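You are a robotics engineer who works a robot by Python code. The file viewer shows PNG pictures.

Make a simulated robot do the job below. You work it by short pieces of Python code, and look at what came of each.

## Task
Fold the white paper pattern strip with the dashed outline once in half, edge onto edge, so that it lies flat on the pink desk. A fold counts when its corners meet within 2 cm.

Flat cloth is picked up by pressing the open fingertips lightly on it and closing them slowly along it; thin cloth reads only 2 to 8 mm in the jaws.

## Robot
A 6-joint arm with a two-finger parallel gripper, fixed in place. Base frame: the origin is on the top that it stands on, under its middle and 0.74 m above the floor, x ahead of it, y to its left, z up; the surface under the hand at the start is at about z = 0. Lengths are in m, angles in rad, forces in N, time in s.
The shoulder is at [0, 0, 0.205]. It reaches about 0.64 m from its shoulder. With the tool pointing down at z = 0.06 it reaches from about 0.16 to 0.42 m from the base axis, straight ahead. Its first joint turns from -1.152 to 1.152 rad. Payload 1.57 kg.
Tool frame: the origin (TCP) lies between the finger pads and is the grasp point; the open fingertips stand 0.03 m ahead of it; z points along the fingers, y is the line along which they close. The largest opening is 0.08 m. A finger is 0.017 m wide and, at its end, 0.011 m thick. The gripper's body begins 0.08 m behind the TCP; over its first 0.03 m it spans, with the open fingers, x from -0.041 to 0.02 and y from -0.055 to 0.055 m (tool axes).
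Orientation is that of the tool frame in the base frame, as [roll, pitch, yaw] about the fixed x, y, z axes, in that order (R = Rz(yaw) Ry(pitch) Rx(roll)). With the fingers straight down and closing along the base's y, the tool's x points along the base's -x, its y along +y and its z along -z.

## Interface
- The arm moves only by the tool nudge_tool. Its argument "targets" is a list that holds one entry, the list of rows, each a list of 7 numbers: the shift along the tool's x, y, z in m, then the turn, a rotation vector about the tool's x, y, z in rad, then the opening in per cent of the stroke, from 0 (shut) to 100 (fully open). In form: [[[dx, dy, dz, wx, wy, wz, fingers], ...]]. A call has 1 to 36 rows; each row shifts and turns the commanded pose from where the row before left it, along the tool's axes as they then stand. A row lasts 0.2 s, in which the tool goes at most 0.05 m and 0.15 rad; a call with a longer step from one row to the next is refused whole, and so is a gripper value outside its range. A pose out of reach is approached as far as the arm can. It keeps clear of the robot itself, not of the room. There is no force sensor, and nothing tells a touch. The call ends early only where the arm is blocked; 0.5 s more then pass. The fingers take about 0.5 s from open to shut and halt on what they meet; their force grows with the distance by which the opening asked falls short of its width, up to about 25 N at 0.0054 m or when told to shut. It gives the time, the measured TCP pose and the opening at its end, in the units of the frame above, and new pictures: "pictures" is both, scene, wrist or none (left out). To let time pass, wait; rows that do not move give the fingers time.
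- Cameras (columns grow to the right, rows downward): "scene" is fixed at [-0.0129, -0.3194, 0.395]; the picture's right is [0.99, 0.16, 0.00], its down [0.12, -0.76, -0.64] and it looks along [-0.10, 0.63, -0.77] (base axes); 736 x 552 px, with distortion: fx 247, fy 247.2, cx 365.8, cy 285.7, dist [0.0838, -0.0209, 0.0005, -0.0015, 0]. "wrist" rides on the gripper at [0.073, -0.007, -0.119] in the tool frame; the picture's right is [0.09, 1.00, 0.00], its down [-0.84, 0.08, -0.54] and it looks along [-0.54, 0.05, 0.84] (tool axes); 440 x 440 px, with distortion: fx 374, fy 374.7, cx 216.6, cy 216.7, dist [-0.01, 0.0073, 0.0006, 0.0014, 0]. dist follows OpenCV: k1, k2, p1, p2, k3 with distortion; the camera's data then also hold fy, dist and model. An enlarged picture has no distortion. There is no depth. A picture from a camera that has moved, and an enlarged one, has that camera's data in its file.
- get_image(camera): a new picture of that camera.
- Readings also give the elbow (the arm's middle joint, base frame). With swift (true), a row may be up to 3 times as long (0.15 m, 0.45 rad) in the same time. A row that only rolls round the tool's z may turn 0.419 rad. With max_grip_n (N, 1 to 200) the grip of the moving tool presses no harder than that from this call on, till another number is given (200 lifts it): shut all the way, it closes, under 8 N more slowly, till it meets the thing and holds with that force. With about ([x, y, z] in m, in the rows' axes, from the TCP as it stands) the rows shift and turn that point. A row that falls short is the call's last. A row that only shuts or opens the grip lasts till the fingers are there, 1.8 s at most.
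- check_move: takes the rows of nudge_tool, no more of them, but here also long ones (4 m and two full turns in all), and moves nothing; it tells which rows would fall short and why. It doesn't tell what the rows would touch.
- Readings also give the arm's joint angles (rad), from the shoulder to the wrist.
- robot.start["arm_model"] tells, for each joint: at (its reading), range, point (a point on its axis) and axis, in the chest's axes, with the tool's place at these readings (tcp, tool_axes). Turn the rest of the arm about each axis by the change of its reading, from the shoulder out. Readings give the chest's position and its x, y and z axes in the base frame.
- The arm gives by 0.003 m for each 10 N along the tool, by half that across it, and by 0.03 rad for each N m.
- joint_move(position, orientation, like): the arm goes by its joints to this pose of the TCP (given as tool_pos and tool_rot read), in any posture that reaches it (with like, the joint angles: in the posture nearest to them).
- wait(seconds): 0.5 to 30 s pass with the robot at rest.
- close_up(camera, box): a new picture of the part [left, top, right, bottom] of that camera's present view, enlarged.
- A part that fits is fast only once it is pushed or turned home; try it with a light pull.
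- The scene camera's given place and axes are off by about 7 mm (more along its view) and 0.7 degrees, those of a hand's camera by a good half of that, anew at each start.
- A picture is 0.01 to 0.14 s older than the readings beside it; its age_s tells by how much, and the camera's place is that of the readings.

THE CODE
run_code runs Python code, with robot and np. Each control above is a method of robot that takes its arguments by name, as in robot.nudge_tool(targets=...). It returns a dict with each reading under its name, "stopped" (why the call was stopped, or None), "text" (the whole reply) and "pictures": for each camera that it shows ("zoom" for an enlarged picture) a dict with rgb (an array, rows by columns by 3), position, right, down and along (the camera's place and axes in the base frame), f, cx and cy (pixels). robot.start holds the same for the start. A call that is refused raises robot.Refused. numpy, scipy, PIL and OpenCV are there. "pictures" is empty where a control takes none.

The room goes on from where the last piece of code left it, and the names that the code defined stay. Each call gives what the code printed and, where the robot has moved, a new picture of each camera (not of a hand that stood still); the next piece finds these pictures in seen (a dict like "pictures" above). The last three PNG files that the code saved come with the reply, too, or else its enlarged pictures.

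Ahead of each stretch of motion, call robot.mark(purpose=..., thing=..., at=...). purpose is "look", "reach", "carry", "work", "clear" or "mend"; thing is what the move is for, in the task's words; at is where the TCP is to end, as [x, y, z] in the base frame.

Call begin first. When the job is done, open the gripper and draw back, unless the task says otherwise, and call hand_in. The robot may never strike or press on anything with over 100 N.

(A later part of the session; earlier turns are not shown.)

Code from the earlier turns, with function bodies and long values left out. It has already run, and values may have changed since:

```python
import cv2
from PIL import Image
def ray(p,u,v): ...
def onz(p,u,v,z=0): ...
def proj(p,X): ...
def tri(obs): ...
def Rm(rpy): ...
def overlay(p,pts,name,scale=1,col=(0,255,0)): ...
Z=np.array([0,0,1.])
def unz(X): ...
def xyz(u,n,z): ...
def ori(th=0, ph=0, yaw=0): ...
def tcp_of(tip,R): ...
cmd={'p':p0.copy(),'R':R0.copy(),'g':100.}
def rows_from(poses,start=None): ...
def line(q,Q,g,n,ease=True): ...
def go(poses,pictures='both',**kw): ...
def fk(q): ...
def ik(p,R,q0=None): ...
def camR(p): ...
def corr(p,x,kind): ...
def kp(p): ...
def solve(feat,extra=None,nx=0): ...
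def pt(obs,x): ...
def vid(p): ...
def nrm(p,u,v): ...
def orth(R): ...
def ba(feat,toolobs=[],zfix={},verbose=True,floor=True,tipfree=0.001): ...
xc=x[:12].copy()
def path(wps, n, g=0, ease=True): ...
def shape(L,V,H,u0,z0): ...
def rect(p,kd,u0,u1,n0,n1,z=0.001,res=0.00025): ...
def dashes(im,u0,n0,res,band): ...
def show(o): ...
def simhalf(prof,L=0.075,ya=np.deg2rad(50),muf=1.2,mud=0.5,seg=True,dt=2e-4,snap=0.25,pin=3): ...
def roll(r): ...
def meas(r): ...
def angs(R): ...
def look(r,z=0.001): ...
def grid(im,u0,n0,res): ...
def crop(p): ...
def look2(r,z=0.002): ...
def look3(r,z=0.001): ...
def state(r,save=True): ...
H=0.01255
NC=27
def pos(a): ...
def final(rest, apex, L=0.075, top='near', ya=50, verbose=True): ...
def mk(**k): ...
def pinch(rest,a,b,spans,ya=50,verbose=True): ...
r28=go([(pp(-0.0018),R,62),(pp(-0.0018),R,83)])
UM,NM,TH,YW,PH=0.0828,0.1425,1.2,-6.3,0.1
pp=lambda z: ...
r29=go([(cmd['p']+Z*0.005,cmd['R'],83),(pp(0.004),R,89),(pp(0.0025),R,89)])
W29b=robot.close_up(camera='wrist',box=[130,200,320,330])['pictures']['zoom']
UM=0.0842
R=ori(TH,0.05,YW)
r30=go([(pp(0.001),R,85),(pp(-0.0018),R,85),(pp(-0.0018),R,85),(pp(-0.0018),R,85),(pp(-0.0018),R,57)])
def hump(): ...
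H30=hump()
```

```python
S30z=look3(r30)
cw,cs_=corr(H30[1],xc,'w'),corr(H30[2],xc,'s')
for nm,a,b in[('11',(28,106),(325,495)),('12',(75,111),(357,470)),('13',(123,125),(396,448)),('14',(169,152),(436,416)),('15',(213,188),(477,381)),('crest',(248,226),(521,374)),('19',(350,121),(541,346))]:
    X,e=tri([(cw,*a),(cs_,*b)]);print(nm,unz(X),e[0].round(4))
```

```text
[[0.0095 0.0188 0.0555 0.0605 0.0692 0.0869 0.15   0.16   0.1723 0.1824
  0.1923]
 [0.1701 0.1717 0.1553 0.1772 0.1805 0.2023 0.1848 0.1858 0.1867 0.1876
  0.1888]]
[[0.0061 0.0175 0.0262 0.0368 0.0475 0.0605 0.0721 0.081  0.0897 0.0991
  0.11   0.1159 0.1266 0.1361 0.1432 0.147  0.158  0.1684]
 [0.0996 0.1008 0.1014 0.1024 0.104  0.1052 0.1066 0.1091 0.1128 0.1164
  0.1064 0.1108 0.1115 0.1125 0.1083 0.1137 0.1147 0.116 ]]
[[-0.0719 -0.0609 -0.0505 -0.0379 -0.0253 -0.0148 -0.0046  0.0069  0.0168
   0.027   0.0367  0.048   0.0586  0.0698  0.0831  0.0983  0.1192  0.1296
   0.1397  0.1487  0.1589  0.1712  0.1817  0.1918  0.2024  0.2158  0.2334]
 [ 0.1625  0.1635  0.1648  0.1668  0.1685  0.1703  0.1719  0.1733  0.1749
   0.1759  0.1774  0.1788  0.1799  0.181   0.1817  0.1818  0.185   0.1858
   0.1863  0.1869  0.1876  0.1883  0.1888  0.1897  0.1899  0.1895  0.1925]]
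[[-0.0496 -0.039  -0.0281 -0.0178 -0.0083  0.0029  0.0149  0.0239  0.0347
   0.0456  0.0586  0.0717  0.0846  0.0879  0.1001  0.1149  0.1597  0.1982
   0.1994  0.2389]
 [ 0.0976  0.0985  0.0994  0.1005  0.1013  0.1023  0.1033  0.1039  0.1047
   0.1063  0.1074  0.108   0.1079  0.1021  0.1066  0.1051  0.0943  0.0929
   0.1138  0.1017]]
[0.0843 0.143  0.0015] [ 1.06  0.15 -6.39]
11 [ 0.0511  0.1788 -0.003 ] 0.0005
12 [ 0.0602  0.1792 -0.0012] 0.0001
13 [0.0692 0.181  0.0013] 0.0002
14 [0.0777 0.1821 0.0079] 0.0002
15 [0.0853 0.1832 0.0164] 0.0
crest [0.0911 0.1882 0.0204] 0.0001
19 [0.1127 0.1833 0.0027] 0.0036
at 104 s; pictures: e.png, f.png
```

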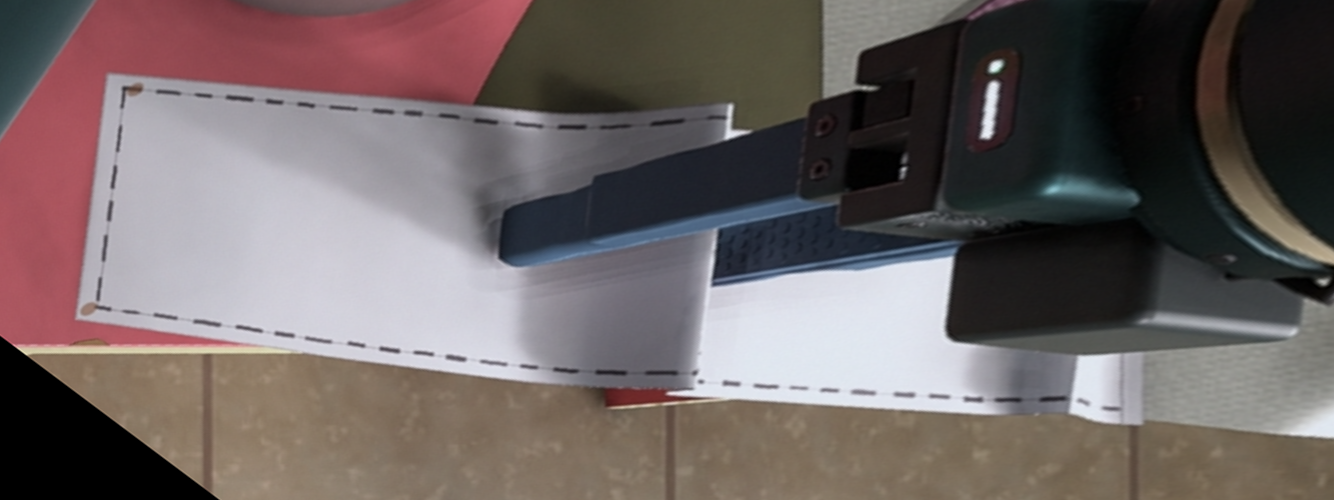

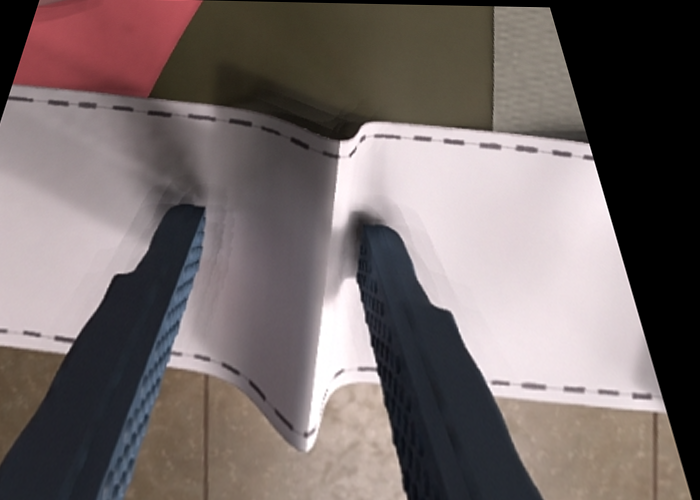

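```python
NM=0.145
def P_(u,z,g,n=None,th=TH,ph=0.05,yaw=None):
    R=ori(th,ph,YW if yaw is None else yaw);return (tcp_of(xyz(u,NM if n is None else n,z),R),R,g)
ps=[P_(0.0855,0.002,57,0.1427),P_(0.091,0.003,57,0.1435),P_(0.099,0.003,57,0.1445),P_(0.106,0.003,57,0.1455),P_(0.107,0.003,57,0.1455),P_(0.104,0.0035,72,0.1455),P_(0.100,0.003,86,0.1455)]
robot.mark(purpose='mend',thing='re-seat the fingers on the white paper pattern strip',at=[float(v) for v in ps[-1][0]])
r31=go(ps)
S31z=look3(r31)
```

```text
t 105.6 stopped None w 0.0694 q [-0.033, 0.262, 0.0, 2.484, 0.037, 0.408, 0.89]
 tip unz [0.1005 0.1458 0.0043] err [0.0005 0.0003 0.0013] rot err [ 0.0002 -0.0019  0.0025]
[[0.0087 0.0444 0.0539 0.0612 0.0711 0.0802 0.1337 0.1442 0.1953 0.2054]
 [0.1708 0.1816 0.1643 0.1785 0.1808 0.1838 0.1865 0.1871 0.19   0.1907]]
[[0.0279 0.0366 0.0472 0.0581 0.0706 0.0824 0.0925 0.1033 0.1138 0.123
  0.1391 0.1494 0.1588 0.1697 0.1804 0.1882 0.191 ]
 [0.1022 0.1028 0.1038 0.1055 0.1069 0.1085 0.1105 0.1134 0.1161 0.1161
  0.1136 0.1142 0.1151 0.1162 0.117  0.1127 0.1182]]
[[-0.0607 -0.0496 -0.0393 -0.0268 -0.0141 -0.0036  0.0067  0.0181  0.0282
   0.0386  0.0486  0.0605  0.0721  0.0831  0.0969  0.1119  0.1337  0.1445
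   0.1547  0.1637  0.1725  0.1821  0.1941  0.2041  0.2144  0.2251  0.2387
   0.2558]
 [ 0.1644  0.1653  0.1666  0.1684  0.17    0.1717  0.1732  0.1745  0.176
   0.1769  0.1783  0.1794  0.1804  0.1815  0.1824  0.1827  0.1861  0.1868
   0.1877  0.1882  0.1889  0.1896  0.1903  0.1908  0.1917  0.1918  0.1914
   0.1943]]
[[-0.039  -0.0284 -0.0176 -0.0072  0.0024  0.0136  0.0258  0.035   0.046
   0.0575  0.0579  0.0714  0.0785  0.085   0.0976  0.1009  0.113   0.1275
   0.1551  0.1567  0.1831  0.1901  0.1926  0.1989  0.2294  0.2714  0.2768]
 [ 0.0993  0.1001  0.1009  0.1019  0.1027  0.1035  0.1044  0.1048  0.1055
   0.1067  0.1011  0.1074  0.1024  0.1078  0.1081  0.1022  0.1078  0.1068
   0.1242  0.1211  0.0952  0.1181  0.1053  0.117   0.095   0.1045  0.1023]]
[0.1005 0.1452 0.0045] [ 1.09  0.01 -6.4 ]
at 106 s; pictures: scene, wrist, e.png, f.png
```

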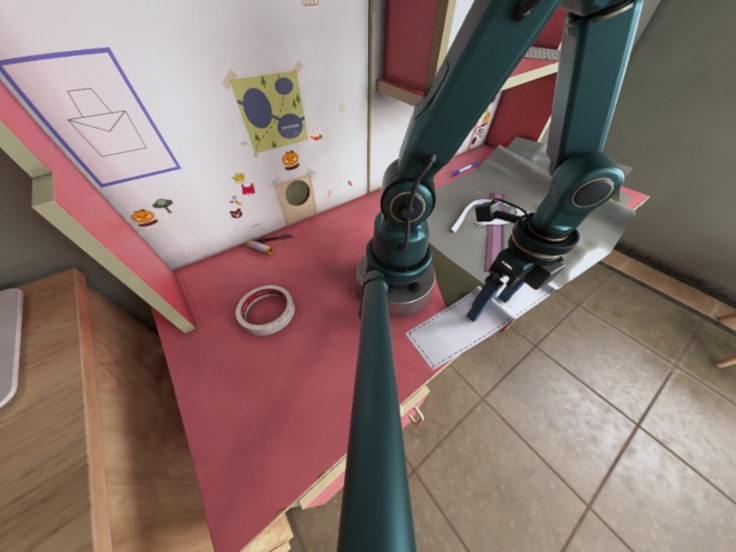

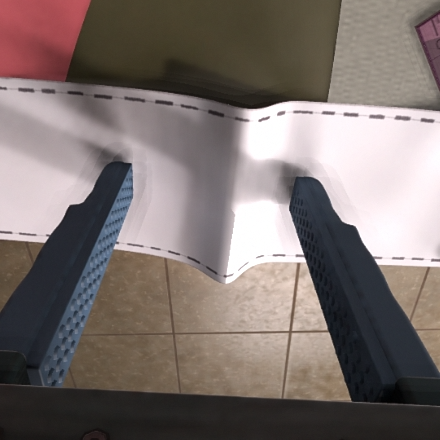

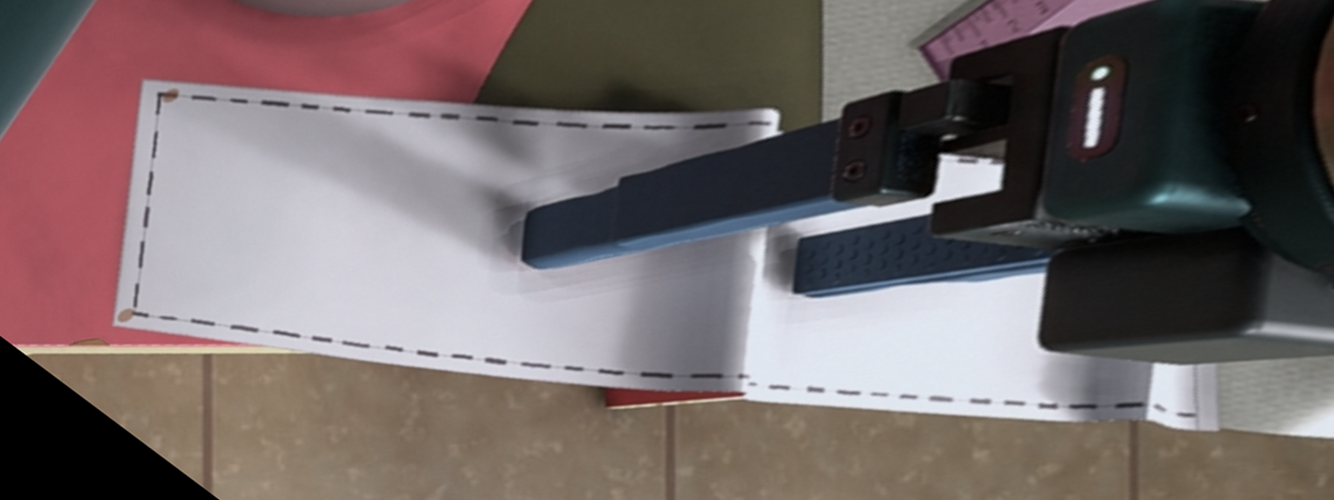

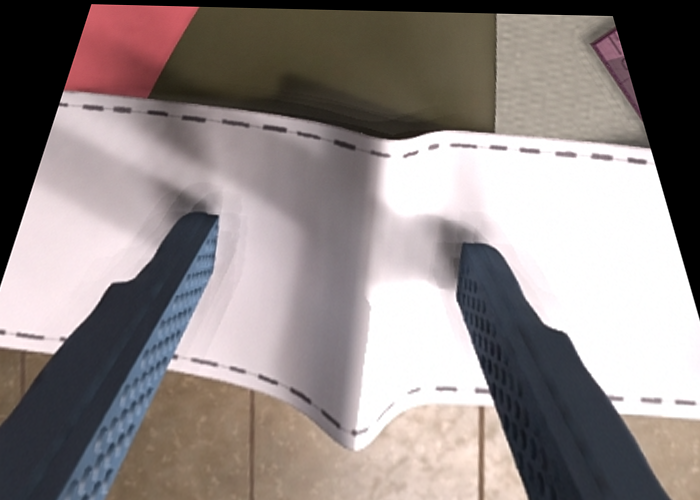

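```python
UP,NP=0.0636,0.1417
def Q_(w,z=-0.0018,ph=1.0,th=None):
    th=1.2+max(0,(0.04-w))*25 if th is None else th
    a=np.deg2rad(-YW);return P_(UP+w/2*np.cos(a),z+(w/2+0.005)*np.sin(np.deg2rad(ph)),w/0.08*100,NP+w/2*np.sin(a),th,ph)
for w_ in(0.04,0.028,0.016): q=Q_(w_);print(ik(q[0],q[1],r31['joint angles']))
ps=[Q_(0.0688,0.001),Q_(0.0688),Q_(0.0688)]+[Q_(w_) for w_ in np.linspace(0.0688,0.040,8)[1:]]
robot.mark(purpose='work',thing='fold the white paper pattern strip at its middle',at=[float(v) for v in Q_(0.018)[0]])
r32=go(ps)
H32=hump()
```

```text
[0.05   0.2549 0.     2.5468 0.0812 0.3418 0.7634]
[0.0811 0.25   0.     2.5563 0.0924 0.342  0.7216]
[0.1134 0.2456 0.     2.5649 0.1026 0.3427 0.6796]
t 108.9 stopped None w 0.0405 q [0.052, 0.246, 0.0, 2.538, 0.068, 0.368, 0.778]
 tip unz [0.0831 0.1435 0.0024] err [-0.0002 -0.0002  0.0038] rot err [0.0078 0.005  0.0039]
at 109 s; pictures: scene, wrist, 183_zoom.png, 184_zoom.png, 185_zoom.png
```

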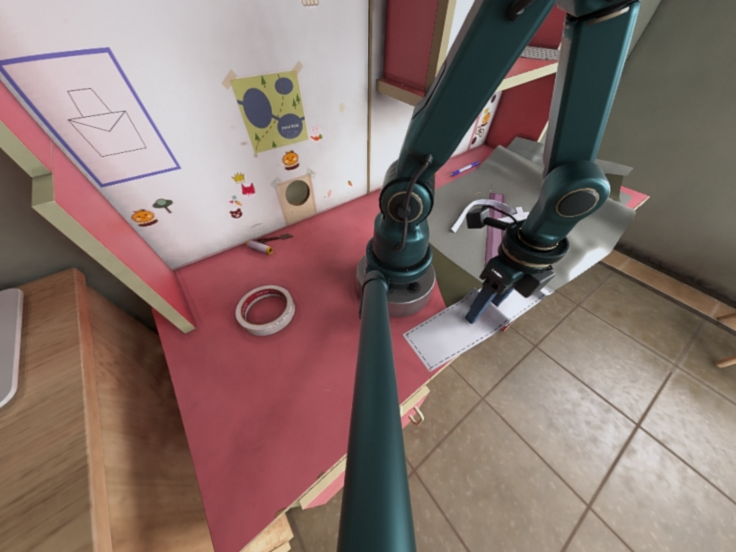

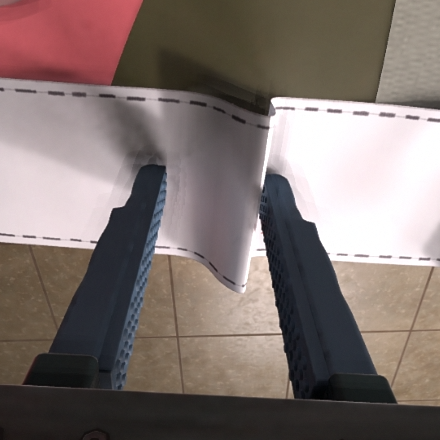

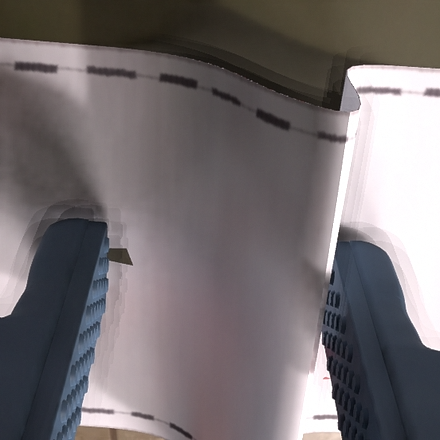

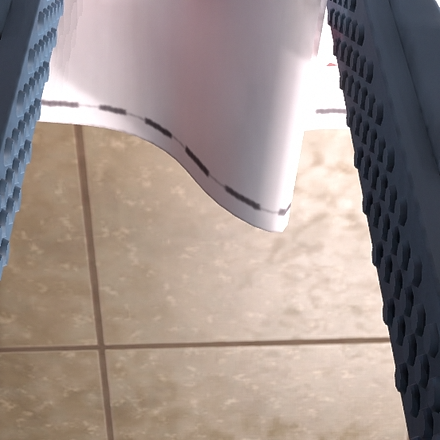

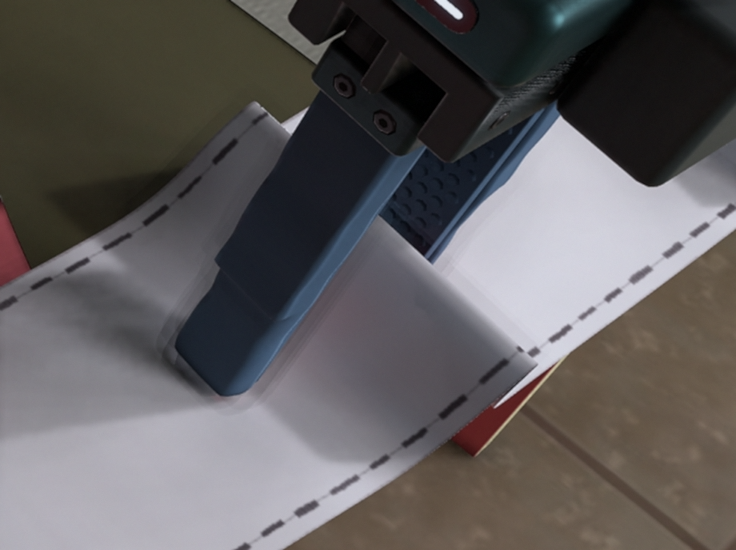

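```python
S32z=look3(r32)
cw,cs_=corr(H32[1],xc,'w'),corr(H32[2],xc,'s')
for nm,a,b in[('11',(60,104),(345,484)),('12',(113,110),(379,462)),('13',(158,128),(413,437)),('14',(197,161),(453,405)),('15',(243,198),(495,370)),('crest',(283,232),(536,365))]:
    X,e=tri([(cw,*a),(cs_,*b)]);print(nm,unz(X),e[0].round(4))
cw=corr(H32[0],xc,'w')
for nm,a,b in[('L-4',(36,67),(77,265)),('L-3',(112,72),(117,241)),('L-2',(178,80),(155,215)),('L-1',(226,96),(190,186)),('A',(273,120),(226,151)),('crest',(350,113),(255,101))]:
    X,e=tri([(cw,*a),(cs_,*b)]);print(nm,unz(X),e[0].round(4))
```

```text
[[0.0031 0.014  0.0227 0.0654 0.1043 0.1448 0.1546 0.1667 0.177  0.1869]
 [0.1699 0.171  0.1724 0.178  0.1794 0.1836 0.1847 0.1857 0.1866 0.1878]]
[[0.0099 0.0217 0.0279 0.0304 0.0411 0.0522 0.065  0.0764 0.0845 0.0926
  0.1032 0.1063 0.1097 0.1216 0.1309 0.1419 0.1527 0.1632 0.1725]
 [0.1004 0.1016 0.097  0.1023 0.1032 0.1047 0.1058 0.1075 0.1105 0.1148
  0.1182 0.1052 0.1106 0.1107 0.1116 0.1129 0.1138 0.1151 0.1164]]
[[-0.0664 -0.0553 -0.0449 -0.0324 -0.0197 -0.0092  0.0009  0.0124  0.0224
   0.0326  0.0422  0.0537  0.0645  0.0758  0.0895  0.1049  0.1245  0.1343
   0.1435  0.1536  0.1662  0.1765  0.1868  0.1975  0.2107  0.228 ]
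 [ 0.1638  0.1647  0.166   0.1678  0.1695  0.1711  0.1727  0.174   0.1756
   0.1765  0.1779  0.1793  0.1803  0.1812  0.1815  0.1815  0.1849  0.1854
   0.1861  0.1868  0.1875  0.1881  0.189   0.1891  0.1888  0.1917]]
[[-0.0446 -0.034  -0.0231 -0.0127 -0.003   0.008   0.0202  0.0293  0.0399
   0.0507  0.0638  0.0772  0.0877  0.0904  0.1063  0.1213  0.1606  0.1642
   0.1919]
 [ 0.0987  0.0996  0.1004  0.1014  0.1022  0.1031  0.1039  0.1044  0.1053
   0.1068  0.1078  0.1081  0.1022  0.1074  0.1055  0.1042  0.0965  0.1095
   0.0944]]
[0.0824 0.1435 0.0019] [ 1.4   0.54 -6.47]
11 [ 0.0555  0.1794 -0.0019] 0.0003
12 [ 0.0652  0.1806 -0.0011] 0.0004
13 [0.0734 0.1818 0.0029] 0.0002
14 [0.0804 0.183  0.0111] 0.0003
15 [0.088  0.1841 0.0196] 0.0001
crest [0.0943 0.1891 0.0222] 0.0003
L-4 [ 0.0525  0.1061 -0.0014] 0.0006
L-3 [ 0.0655  0.1072 -0.0016] 0.0006
L-2 [0.077  0.1083 0.0005] 0.0005
L-1 [0.0852 0.1096 0.0069] 0.0006
A [0.0924 0.1108 0.0162] 0.0004
crest [0.1034 0.1077 0.0235] 0.0003
at 112 s; pictures: e.png, f.png
```

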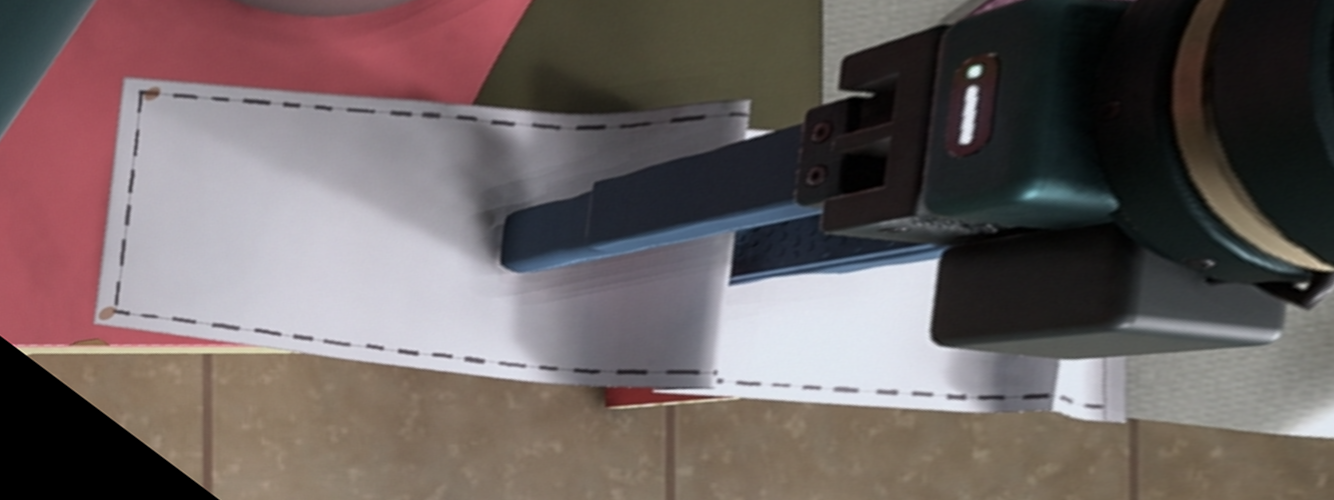

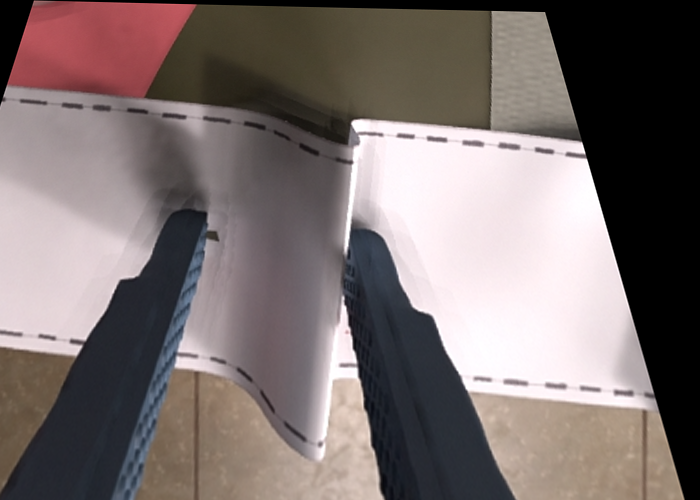

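```python
def mk(**k):
    r=np.zeros(NC+1);r[23],r[24],r[25],r[26]=-8,-36,78,-50
    for n_,v in k.items(): r[int(n_[1:])]=v
    return r
X=pos(np.r_[0,np.cumsum(-np.deg2rad(mk()[1:-1]))]);print('wave',NC*H-X[-1,0],X[-5:,1])
im=np.full((900,900,3),255,np.uint8);row=0
for nm,r,ap,top in[('finish now',mk(r14=125,r16=-40,r12=-15),14,'near'),('flat top ->14',mk(r14=125,r13=40,r16=-40,r12=-15,r11=-35),14,'near'),('flat top ->13',mk(r13=125,r14=50,r16=-40,r12=-15,r11=-35),13,'near'),
                   ('redo',mk(r13=125,r14=50,r16=-40,r12=-15,r10=-8),13,'near'),('redo far',mk(r13=125,r14=50,r16=-40,r12=-15,r10=-8),13,'far')]:
    for j,L in enumerate((0.06,0.085)):
        X,d=final(r,ap,L,top);print(nm,L,'dx %.1f dz %.1f dist %.1f hmax %.1f'%(d[0]*1e3,d[1]*1e3,np.hypot(*d)*1e3,X[:,1].max()*1e3))
        cv2.polylines(im,[np.int32(np.c_[60+j*440+X[:,0]*2000,130+row*145-X[:,1]*2000])],False,(0,0,0),1)
    cv2.putText(im,nm,(5,20+row*145),0,.5,(200,0,0));row+=1
Image.fromarray(im).save('e.png')
for a_,b_ in[(10,16),(9,16),(11,16)]:
    print(a_,b_);pinch(mk(r14=88,r16=-40,r12=-15),a_,b_,[0.050,0.040,0.032,0.024,0.0185,0.0135])
```

```text
wave 0.006276165423451496 [0.     0.0017 0.0105 0.0034 0.0069]
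finish now 0.06 dx -15.6 dz 1.0 dist 15.6 hmax 16.1
finish now 0.085 dx -10.7 dz 1.0 dist 10.8 hmax 27.1
flat top ->14 0.06 dx -15.1 dz 2.9 dist 15.4 hmax 9.5
flat top ->14 0.085 dx -14.4 dz 1.0 dist 14.5 hmax 14.8
flat top ->13 0.06 dx 1.3 dz 3.6 dist 3.8 hmax 10.8
flat top ->13 0.085 dx 1.7 dz 1.1 dist 2.0 hmax 14.6
redo 0.06 dx 1.4 dz 3.4 dist 3.7 hmax 11.6
redo 0.085 dx 1.1 dz 1.6 dist 1.9 hmax 12.1
redo far 0.06 dx -1.4 dz 3.0 dist 3.3 hmax 9.4
redo far 0.085 dx -1.3 dz 3.1 dist 3.4 hmax 9.7
10 16
 span 50 F/(B/h2) 0.6 th [-18. -12. -14.  20. 100.  -2. -74.] rest [  0.   0. -15.   0.  70.   0. -40.] z [ 0.  4. 10. 19. 24. 12.  0.]
 span 40 F/(B/h2) 1.1 th [-32. -18.   2.  49.  93.  -9. -85.] rest [  0.   0. -15.   0.  70.   0. -40.] z [ 0.  7. 16. 25. 25. 13. -0.]
 span 32 F/(B/h2) 0.9 th [-37. -26.  -5.  94.  72. -16. -82.] rest [  0.   0. -15.  44.  70.   0. -40.] z [ 0.  8. 19. 30. 25. 12. -0.]
 span 24 F/(B/h2) 0.9 th [-39. -35. -12. 125.  61. -19. -81.] rest [  0.   0. -15.  75.  70.   0. -40.] z [ 0.  8. 20. 32. 25. 12. -0.]
 span 18 F/(B/h2) 0.8 th [-41. -42. -17. 141.  59. -19. -81.] rest [  0.   0. -15.  91.  70.   0. -40.] z [ 0.  8. 21. 33. 25. 12. -0.]
9 16
 span 50 F/(B/h2) 0.9 th [-39. -18.  17.  24.  39.  75. -16. -82.] rest [  0.   0.   0. -15.   0.  70.   0. -40.] z [ 0.  8. 18. 26. 30. 25. 12. -0.]
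 span 40 F/(B/h2) 0.8 th [-56. -20.  20.  59.  33.  64. -20. -80.] rest [ -6.   0.   0.   9.   0.  70.   0. -40.] z [ 0. 10. 23. 33. 32. 25. 12. -0.]
 span 32 F/(B/h2) 0.7 th [-68. -19.  19.  82.  27.  60. -22. -79.] rest [-18.   0.   0.  32.   0.  70.   0. -40.] z [ 0. 12. 24. 36. 33. 25. 12.  0.]
 span 24 F/(B/h2) 0.6 th [-80. -18.  18.  98.  24.  58. -22. -79.] rest [-30.   0.   0.  48.   0.  70.   0. -40.] z [ 0. 12. 25. 37. 33. 25. 12.  0.]
 span 18 F/(B/h2) 1.7 th [-82. -17.   8. 101.  50.  47. -36. -72.] rest [-32.   0.   0.  58.   0.  70.   0. -40.] z [ 0. 12. 25. 37. 35. 24. 12. -0.]
11 16
 span 50 F/(B/h2) 0.2 th [-13. -23.   1.  80.   2. -46.] rest [  0. -15.   0.  70.   0. -40.] z [ 0.  3. 10. 18.  9.  0.]
 span 50 F/(B/h2) 0.2 th [-14. -24.   1.  81.   2. -47.] rest [  0. -15.   0.  70.   0. -40.] z [ 0.  3. 11. 18.  9.  0.]
 span 40 F/(B/h2) 0.5 th [-24. -27.  12. 101.   3. -66.] rest [  0. -15.   0.  70.   0. -40.] z [ 0.  5. 15. 23. 11.  0.]
 span 40 F/(B/h2) 0.6 th [-24. -27.  13. 102.   3. -67.] rest [  0. -15.   0.  70.   0. -40.] z [ 0.  5. 15. 23. 12.  0.]
 span 32 F/(B/h2) 0.7 th [-31. -27.  22. 114.   2. -80.] rest [  0. -15.   0.  70.   0. -40.] z [ 0.  6. 17. 25. 12. -0.]
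 span 32 F/(B/h2) 0.7 th [-32. -27.  23. 115.   2. -81.] rest [  0. -15.   0.  70.   0. -40.] z [ 0.  7. 17. 25. 12. -0.]
 span 24 F/(B/h2) 1.5 th [-41. -35.  53. 114.  -3. -89.] rest [  0. -15.   3.  73.   0. -40.] z [ 0.  8. 20. 25. 13.  0.]
 span 24 F/(B/h2) 1.4 th [-44. -33.  57. 111.  -4. -88.] rest [  0. -15.   7.  73.   0. -40.] z [ 0.  9. 21. 25. 13.  0.]
 span 19 F/(B/h2) 1.1 th [-63. -24.  81. 100.  -8. -86.] rest [-13. -15.  31.  73.   0. -40.] z [ 0. 11. 24. 25. 13. -0.]
 span 18 F/(B/h2) 1.1 th [-65. -24.  83.  99.  -8. -86.] rest [-15. -15.  33.  73.   0. -40.] z [ 0. 11. 24. 25. 13.  0.]
 span 14 F/(B/h2) 0.9 th [-77. -21.  96.  96.  -9. -85.] rest [-27. -15.  46.  73.   0. -40.] z [ 0. 12. 25. 25. 13.  0.]
at 112 s; pictures: e.png
```

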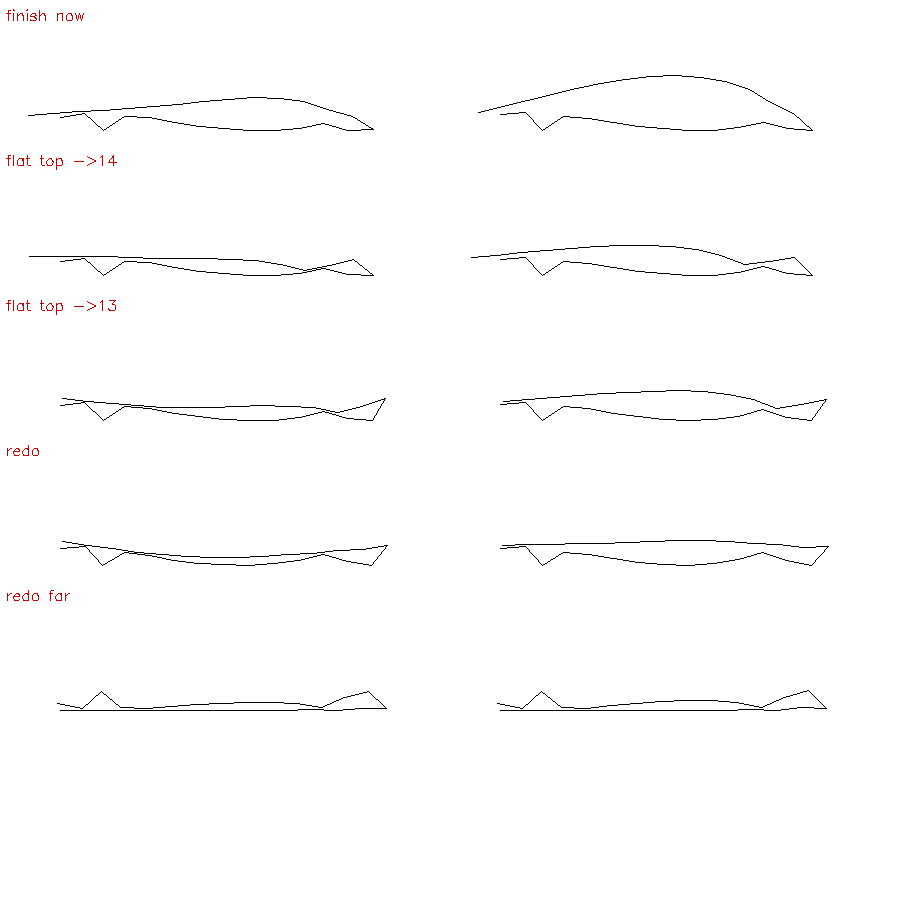

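```python
ps=[P_(0.085,0.002,50,0.144),P_(0.092,0.003,50,0.1447),P_(0.101,0.003,50,0.1455),P_(0.107,0.003,51,0.146),P_(0.108,0.003,56,0.146),P_(0.103,0.004,74,0.146),P_(0.097,0.003,93,0.1455)]
robot.mark(purpose='mend',thing='re-seat the fingers on the white paper pattern strip',at=[float(v) for v in ps[-1][0]])
r33=go(ps)
S33z=look3(r33)
```

```text
t 113.7 stopped None w 0.0747 q [-0.016, 0.26, 0.0, 2.491, 0.045, 0.401, 0.867]
 tip unz [0.0987 0.1457 0.0026] err [ 0.0016  0.0002 -0.0004] rot err [-0.0017  0.0001  0.0005]
[[0.0081 0.0437 0.048  0.0503 0.0614 0.0712 0.0803 0.1081 0.1324 0.1432
  0.1939 0.2041]
 [0.1708 0.1711 0.1635 0.1763 0.1784 0.1808 0.1838 0.1991 0.1847 0.1853
  0.1883 0.1889]]
[[0.0174 0.0273 0.036  0.0464 0.0574 0.0698 0.0817 0.0917 0.1027 0.1136
  0.1225 0.1375 0.1477 0.1572 0.1681 0.1788 0.1852 0.1891]
 [0.1015 0.1024 0.1029 0.1038 0.1054 0.1067 0.1083 0.1102 0.113  0.1155
  0.1152 0.1124 0.1129 0.1138 0.1148 0.1156 0.1111 0.1167]]
[[-0.0605 -0.0494 -0.0391 -0.0265 -0.0138 -0.0032  0.0071  0.0185  0.0286
   0.0391  0.0491  0.0614  0.073   0.0811  0.0844  0.0982  0.1133  0.1322
   0.143   0.1531  0.1625  0.1711  0.181   0.1931  0.2032  0.2134  0.224
   0.2379  0.2549  0.2945  0.2961]
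 [ 0.1654  0.1663  0.1674  0.1692  0.1706  0.1721  0.1736  0.1747  0.1762
   0.177   0.1782  0.1793  0.1801  0.1865  0.1811  0.1818  0.1821  0.1851
   0.1859  0.1867  0.1872  0.1878  0.1885  0.1892  0.1896  0.1905  0.1905
   0.1901  0.193   0.1565  0.1762]]
[[-0.0393 -0.0288 -0.0179 -0.0075  0.002   0.0133  0.0255  0.0347  0.0458
   0.0575  0.0715  0.0738  0.0854  0.0982  0.1003  0.1135  0.1282  0.1621
   0.1733  0.1917  0.2229  0.225 ]
 [ 0.1001  0.1009  0.1016  0.1025  0.1031  0.1038  0.1045  0.1049  0.1054
   0.1065  0.107   0.1017  0.1072  0.1074  0.1016  0.1069  0.1059  0.111
   0.0968  0.1181  0.0966  0.1177]]
[0.0979 0.1455 0.0035] [ 1.18  0.18 -6.37]
at 114 s; pictures: scene, wrist, e.png, f.png
```

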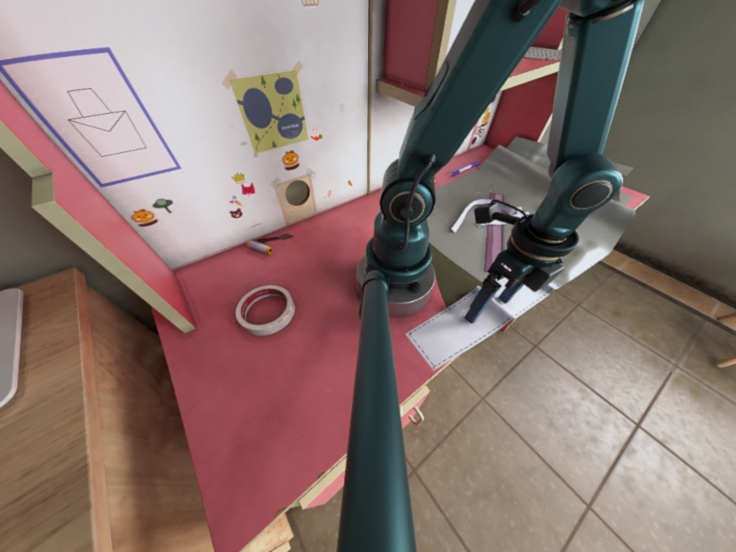

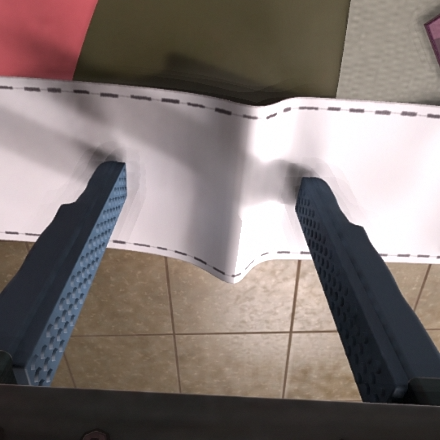

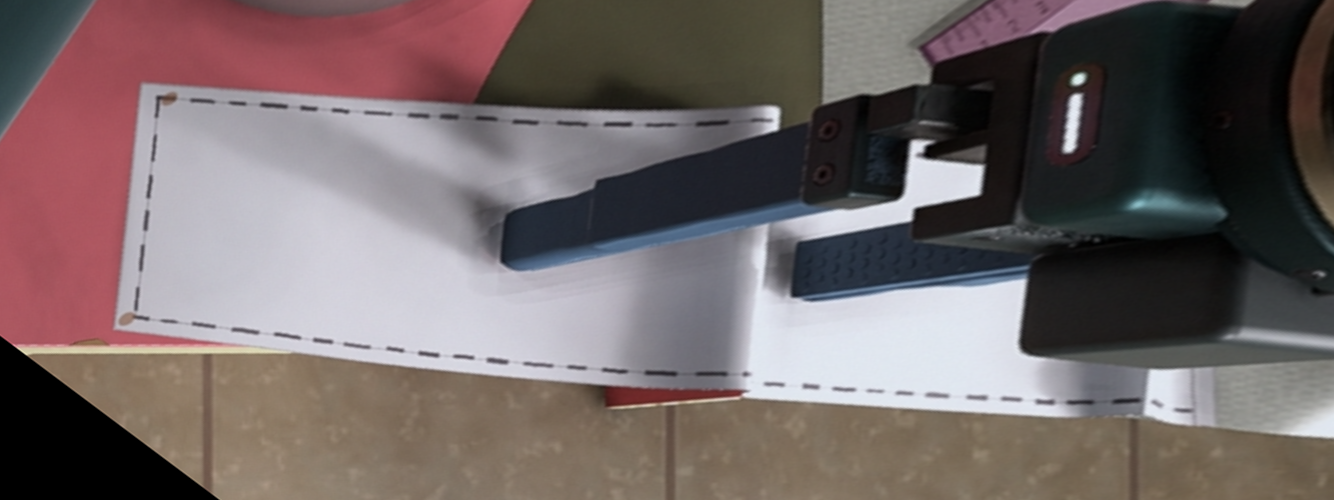

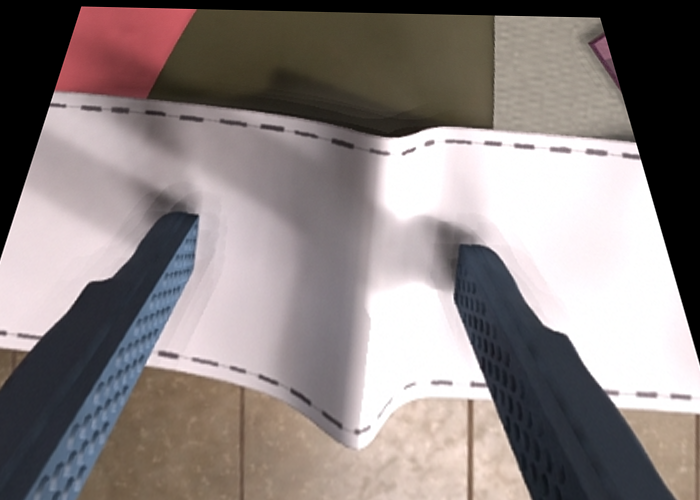

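```python
import inspect
print(cmd, TH,YW,UP,NP)
hump()
```

```text
{'p': array([ 0.172 , -0.0339,  0.033 ]), 'R': array([[-0.6292,  0.7771, -0.0125],
       [ 0.777 ,  0.6293,  0.0168],
       [ 0.0209,  0.0009, -0.9998]]), 'g': 93} 1.2 -6.3 0.0636 0.1417
at 114 s; pictures: 191_zoom.png, 192_zoom.png, 193_zoom.png
```

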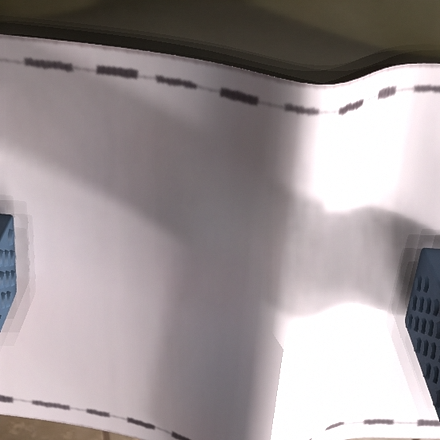

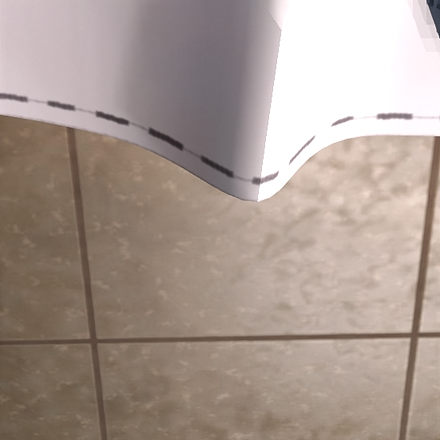

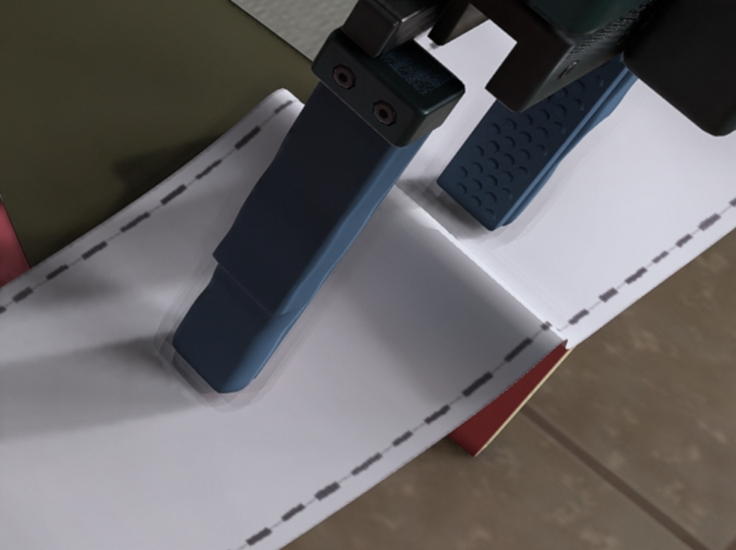

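```python
S=robot.get_image(camera='scene')['pictures']['scene'];Wp=robot.get_image(camera='wrist')['pictures']['wrist']
Image.fromarray(S['rgb']).resize((1472,1104),Image.LANCZOS).save('a.png');Image.fromarray(Wp['rgb']).resize((880,880),Image.LANCZOS).save('b.png')
A=rect(S,'s',-0.25,0.6,-0.35,0.3,z=0.0,res=0.0007);Image.fromarray(A).save('c.png')
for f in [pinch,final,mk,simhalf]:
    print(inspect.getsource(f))
```

```text
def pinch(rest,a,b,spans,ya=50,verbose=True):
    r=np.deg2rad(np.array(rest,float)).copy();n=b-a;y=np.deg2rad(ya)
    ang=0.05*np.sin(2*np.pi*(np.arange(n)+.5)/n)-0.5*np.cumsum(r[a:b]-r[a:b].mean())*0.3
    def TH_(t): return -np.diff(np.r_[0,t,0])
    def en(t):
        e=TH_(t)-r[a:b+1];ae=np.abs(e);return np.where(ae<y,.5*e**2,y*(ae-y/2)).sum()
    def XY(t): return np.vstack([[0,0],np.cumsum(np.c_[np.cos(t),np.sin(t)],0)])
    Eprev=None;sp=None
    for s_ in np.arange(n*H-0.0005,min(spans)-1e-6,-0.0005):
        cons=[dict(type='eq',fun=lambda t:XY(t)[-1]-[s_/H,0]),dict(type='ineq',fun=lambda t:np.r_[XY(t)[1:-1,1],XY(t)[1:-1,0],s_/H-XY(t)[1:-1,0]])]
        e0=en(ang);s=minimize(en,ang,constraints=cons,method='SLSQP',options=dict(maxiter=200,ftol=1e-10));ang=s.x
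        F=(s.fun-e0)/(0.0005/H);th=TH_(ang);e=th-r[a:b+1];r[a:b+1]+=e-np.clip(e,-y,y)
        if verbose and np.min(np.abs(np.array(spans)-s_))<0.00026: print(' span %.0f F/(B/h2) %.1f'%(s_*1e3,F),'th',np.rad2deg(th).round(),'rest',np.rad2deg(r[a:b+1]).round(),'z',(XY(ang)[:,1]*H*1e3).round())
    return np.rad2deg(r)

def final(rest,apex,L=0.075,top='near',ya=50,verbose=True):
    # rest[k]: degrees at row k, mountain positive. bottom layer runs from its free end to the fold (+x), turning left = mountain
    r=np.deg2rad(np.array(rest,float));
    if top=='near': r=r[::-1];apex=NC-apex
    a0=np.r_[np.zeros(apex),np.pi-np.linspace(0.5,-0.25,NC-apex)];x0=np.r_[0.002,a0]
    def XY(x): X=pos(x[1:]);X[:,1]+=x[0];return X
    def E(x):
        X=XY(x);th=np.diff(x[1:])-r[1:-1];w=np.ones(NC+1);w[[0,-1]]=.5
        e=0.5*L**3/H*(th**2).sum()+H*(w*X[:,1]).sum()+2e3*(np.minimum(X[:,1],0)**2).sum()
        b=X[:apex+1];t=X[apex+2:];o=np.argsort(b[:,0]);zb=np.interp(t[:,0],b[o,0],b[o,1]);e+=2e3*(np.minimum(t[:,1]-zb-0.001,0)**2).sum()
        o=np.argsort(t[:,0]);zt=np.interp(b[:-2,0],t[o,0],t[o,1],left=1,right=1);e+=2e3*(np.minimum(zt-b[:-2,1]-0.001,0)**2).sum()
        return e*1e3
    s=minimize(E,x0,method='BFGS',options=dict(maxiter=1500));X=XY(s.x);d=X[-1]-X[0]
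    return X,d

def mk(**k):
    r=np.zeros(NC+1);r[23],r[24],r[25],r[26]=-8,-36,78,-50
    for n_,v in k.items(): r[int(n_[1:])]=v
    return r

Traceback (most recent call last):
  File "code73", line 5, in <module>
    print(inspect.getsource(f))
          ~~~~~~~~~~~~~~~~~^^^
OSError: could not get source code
at 114 s; pictures: a.png, b.png, c.png
```

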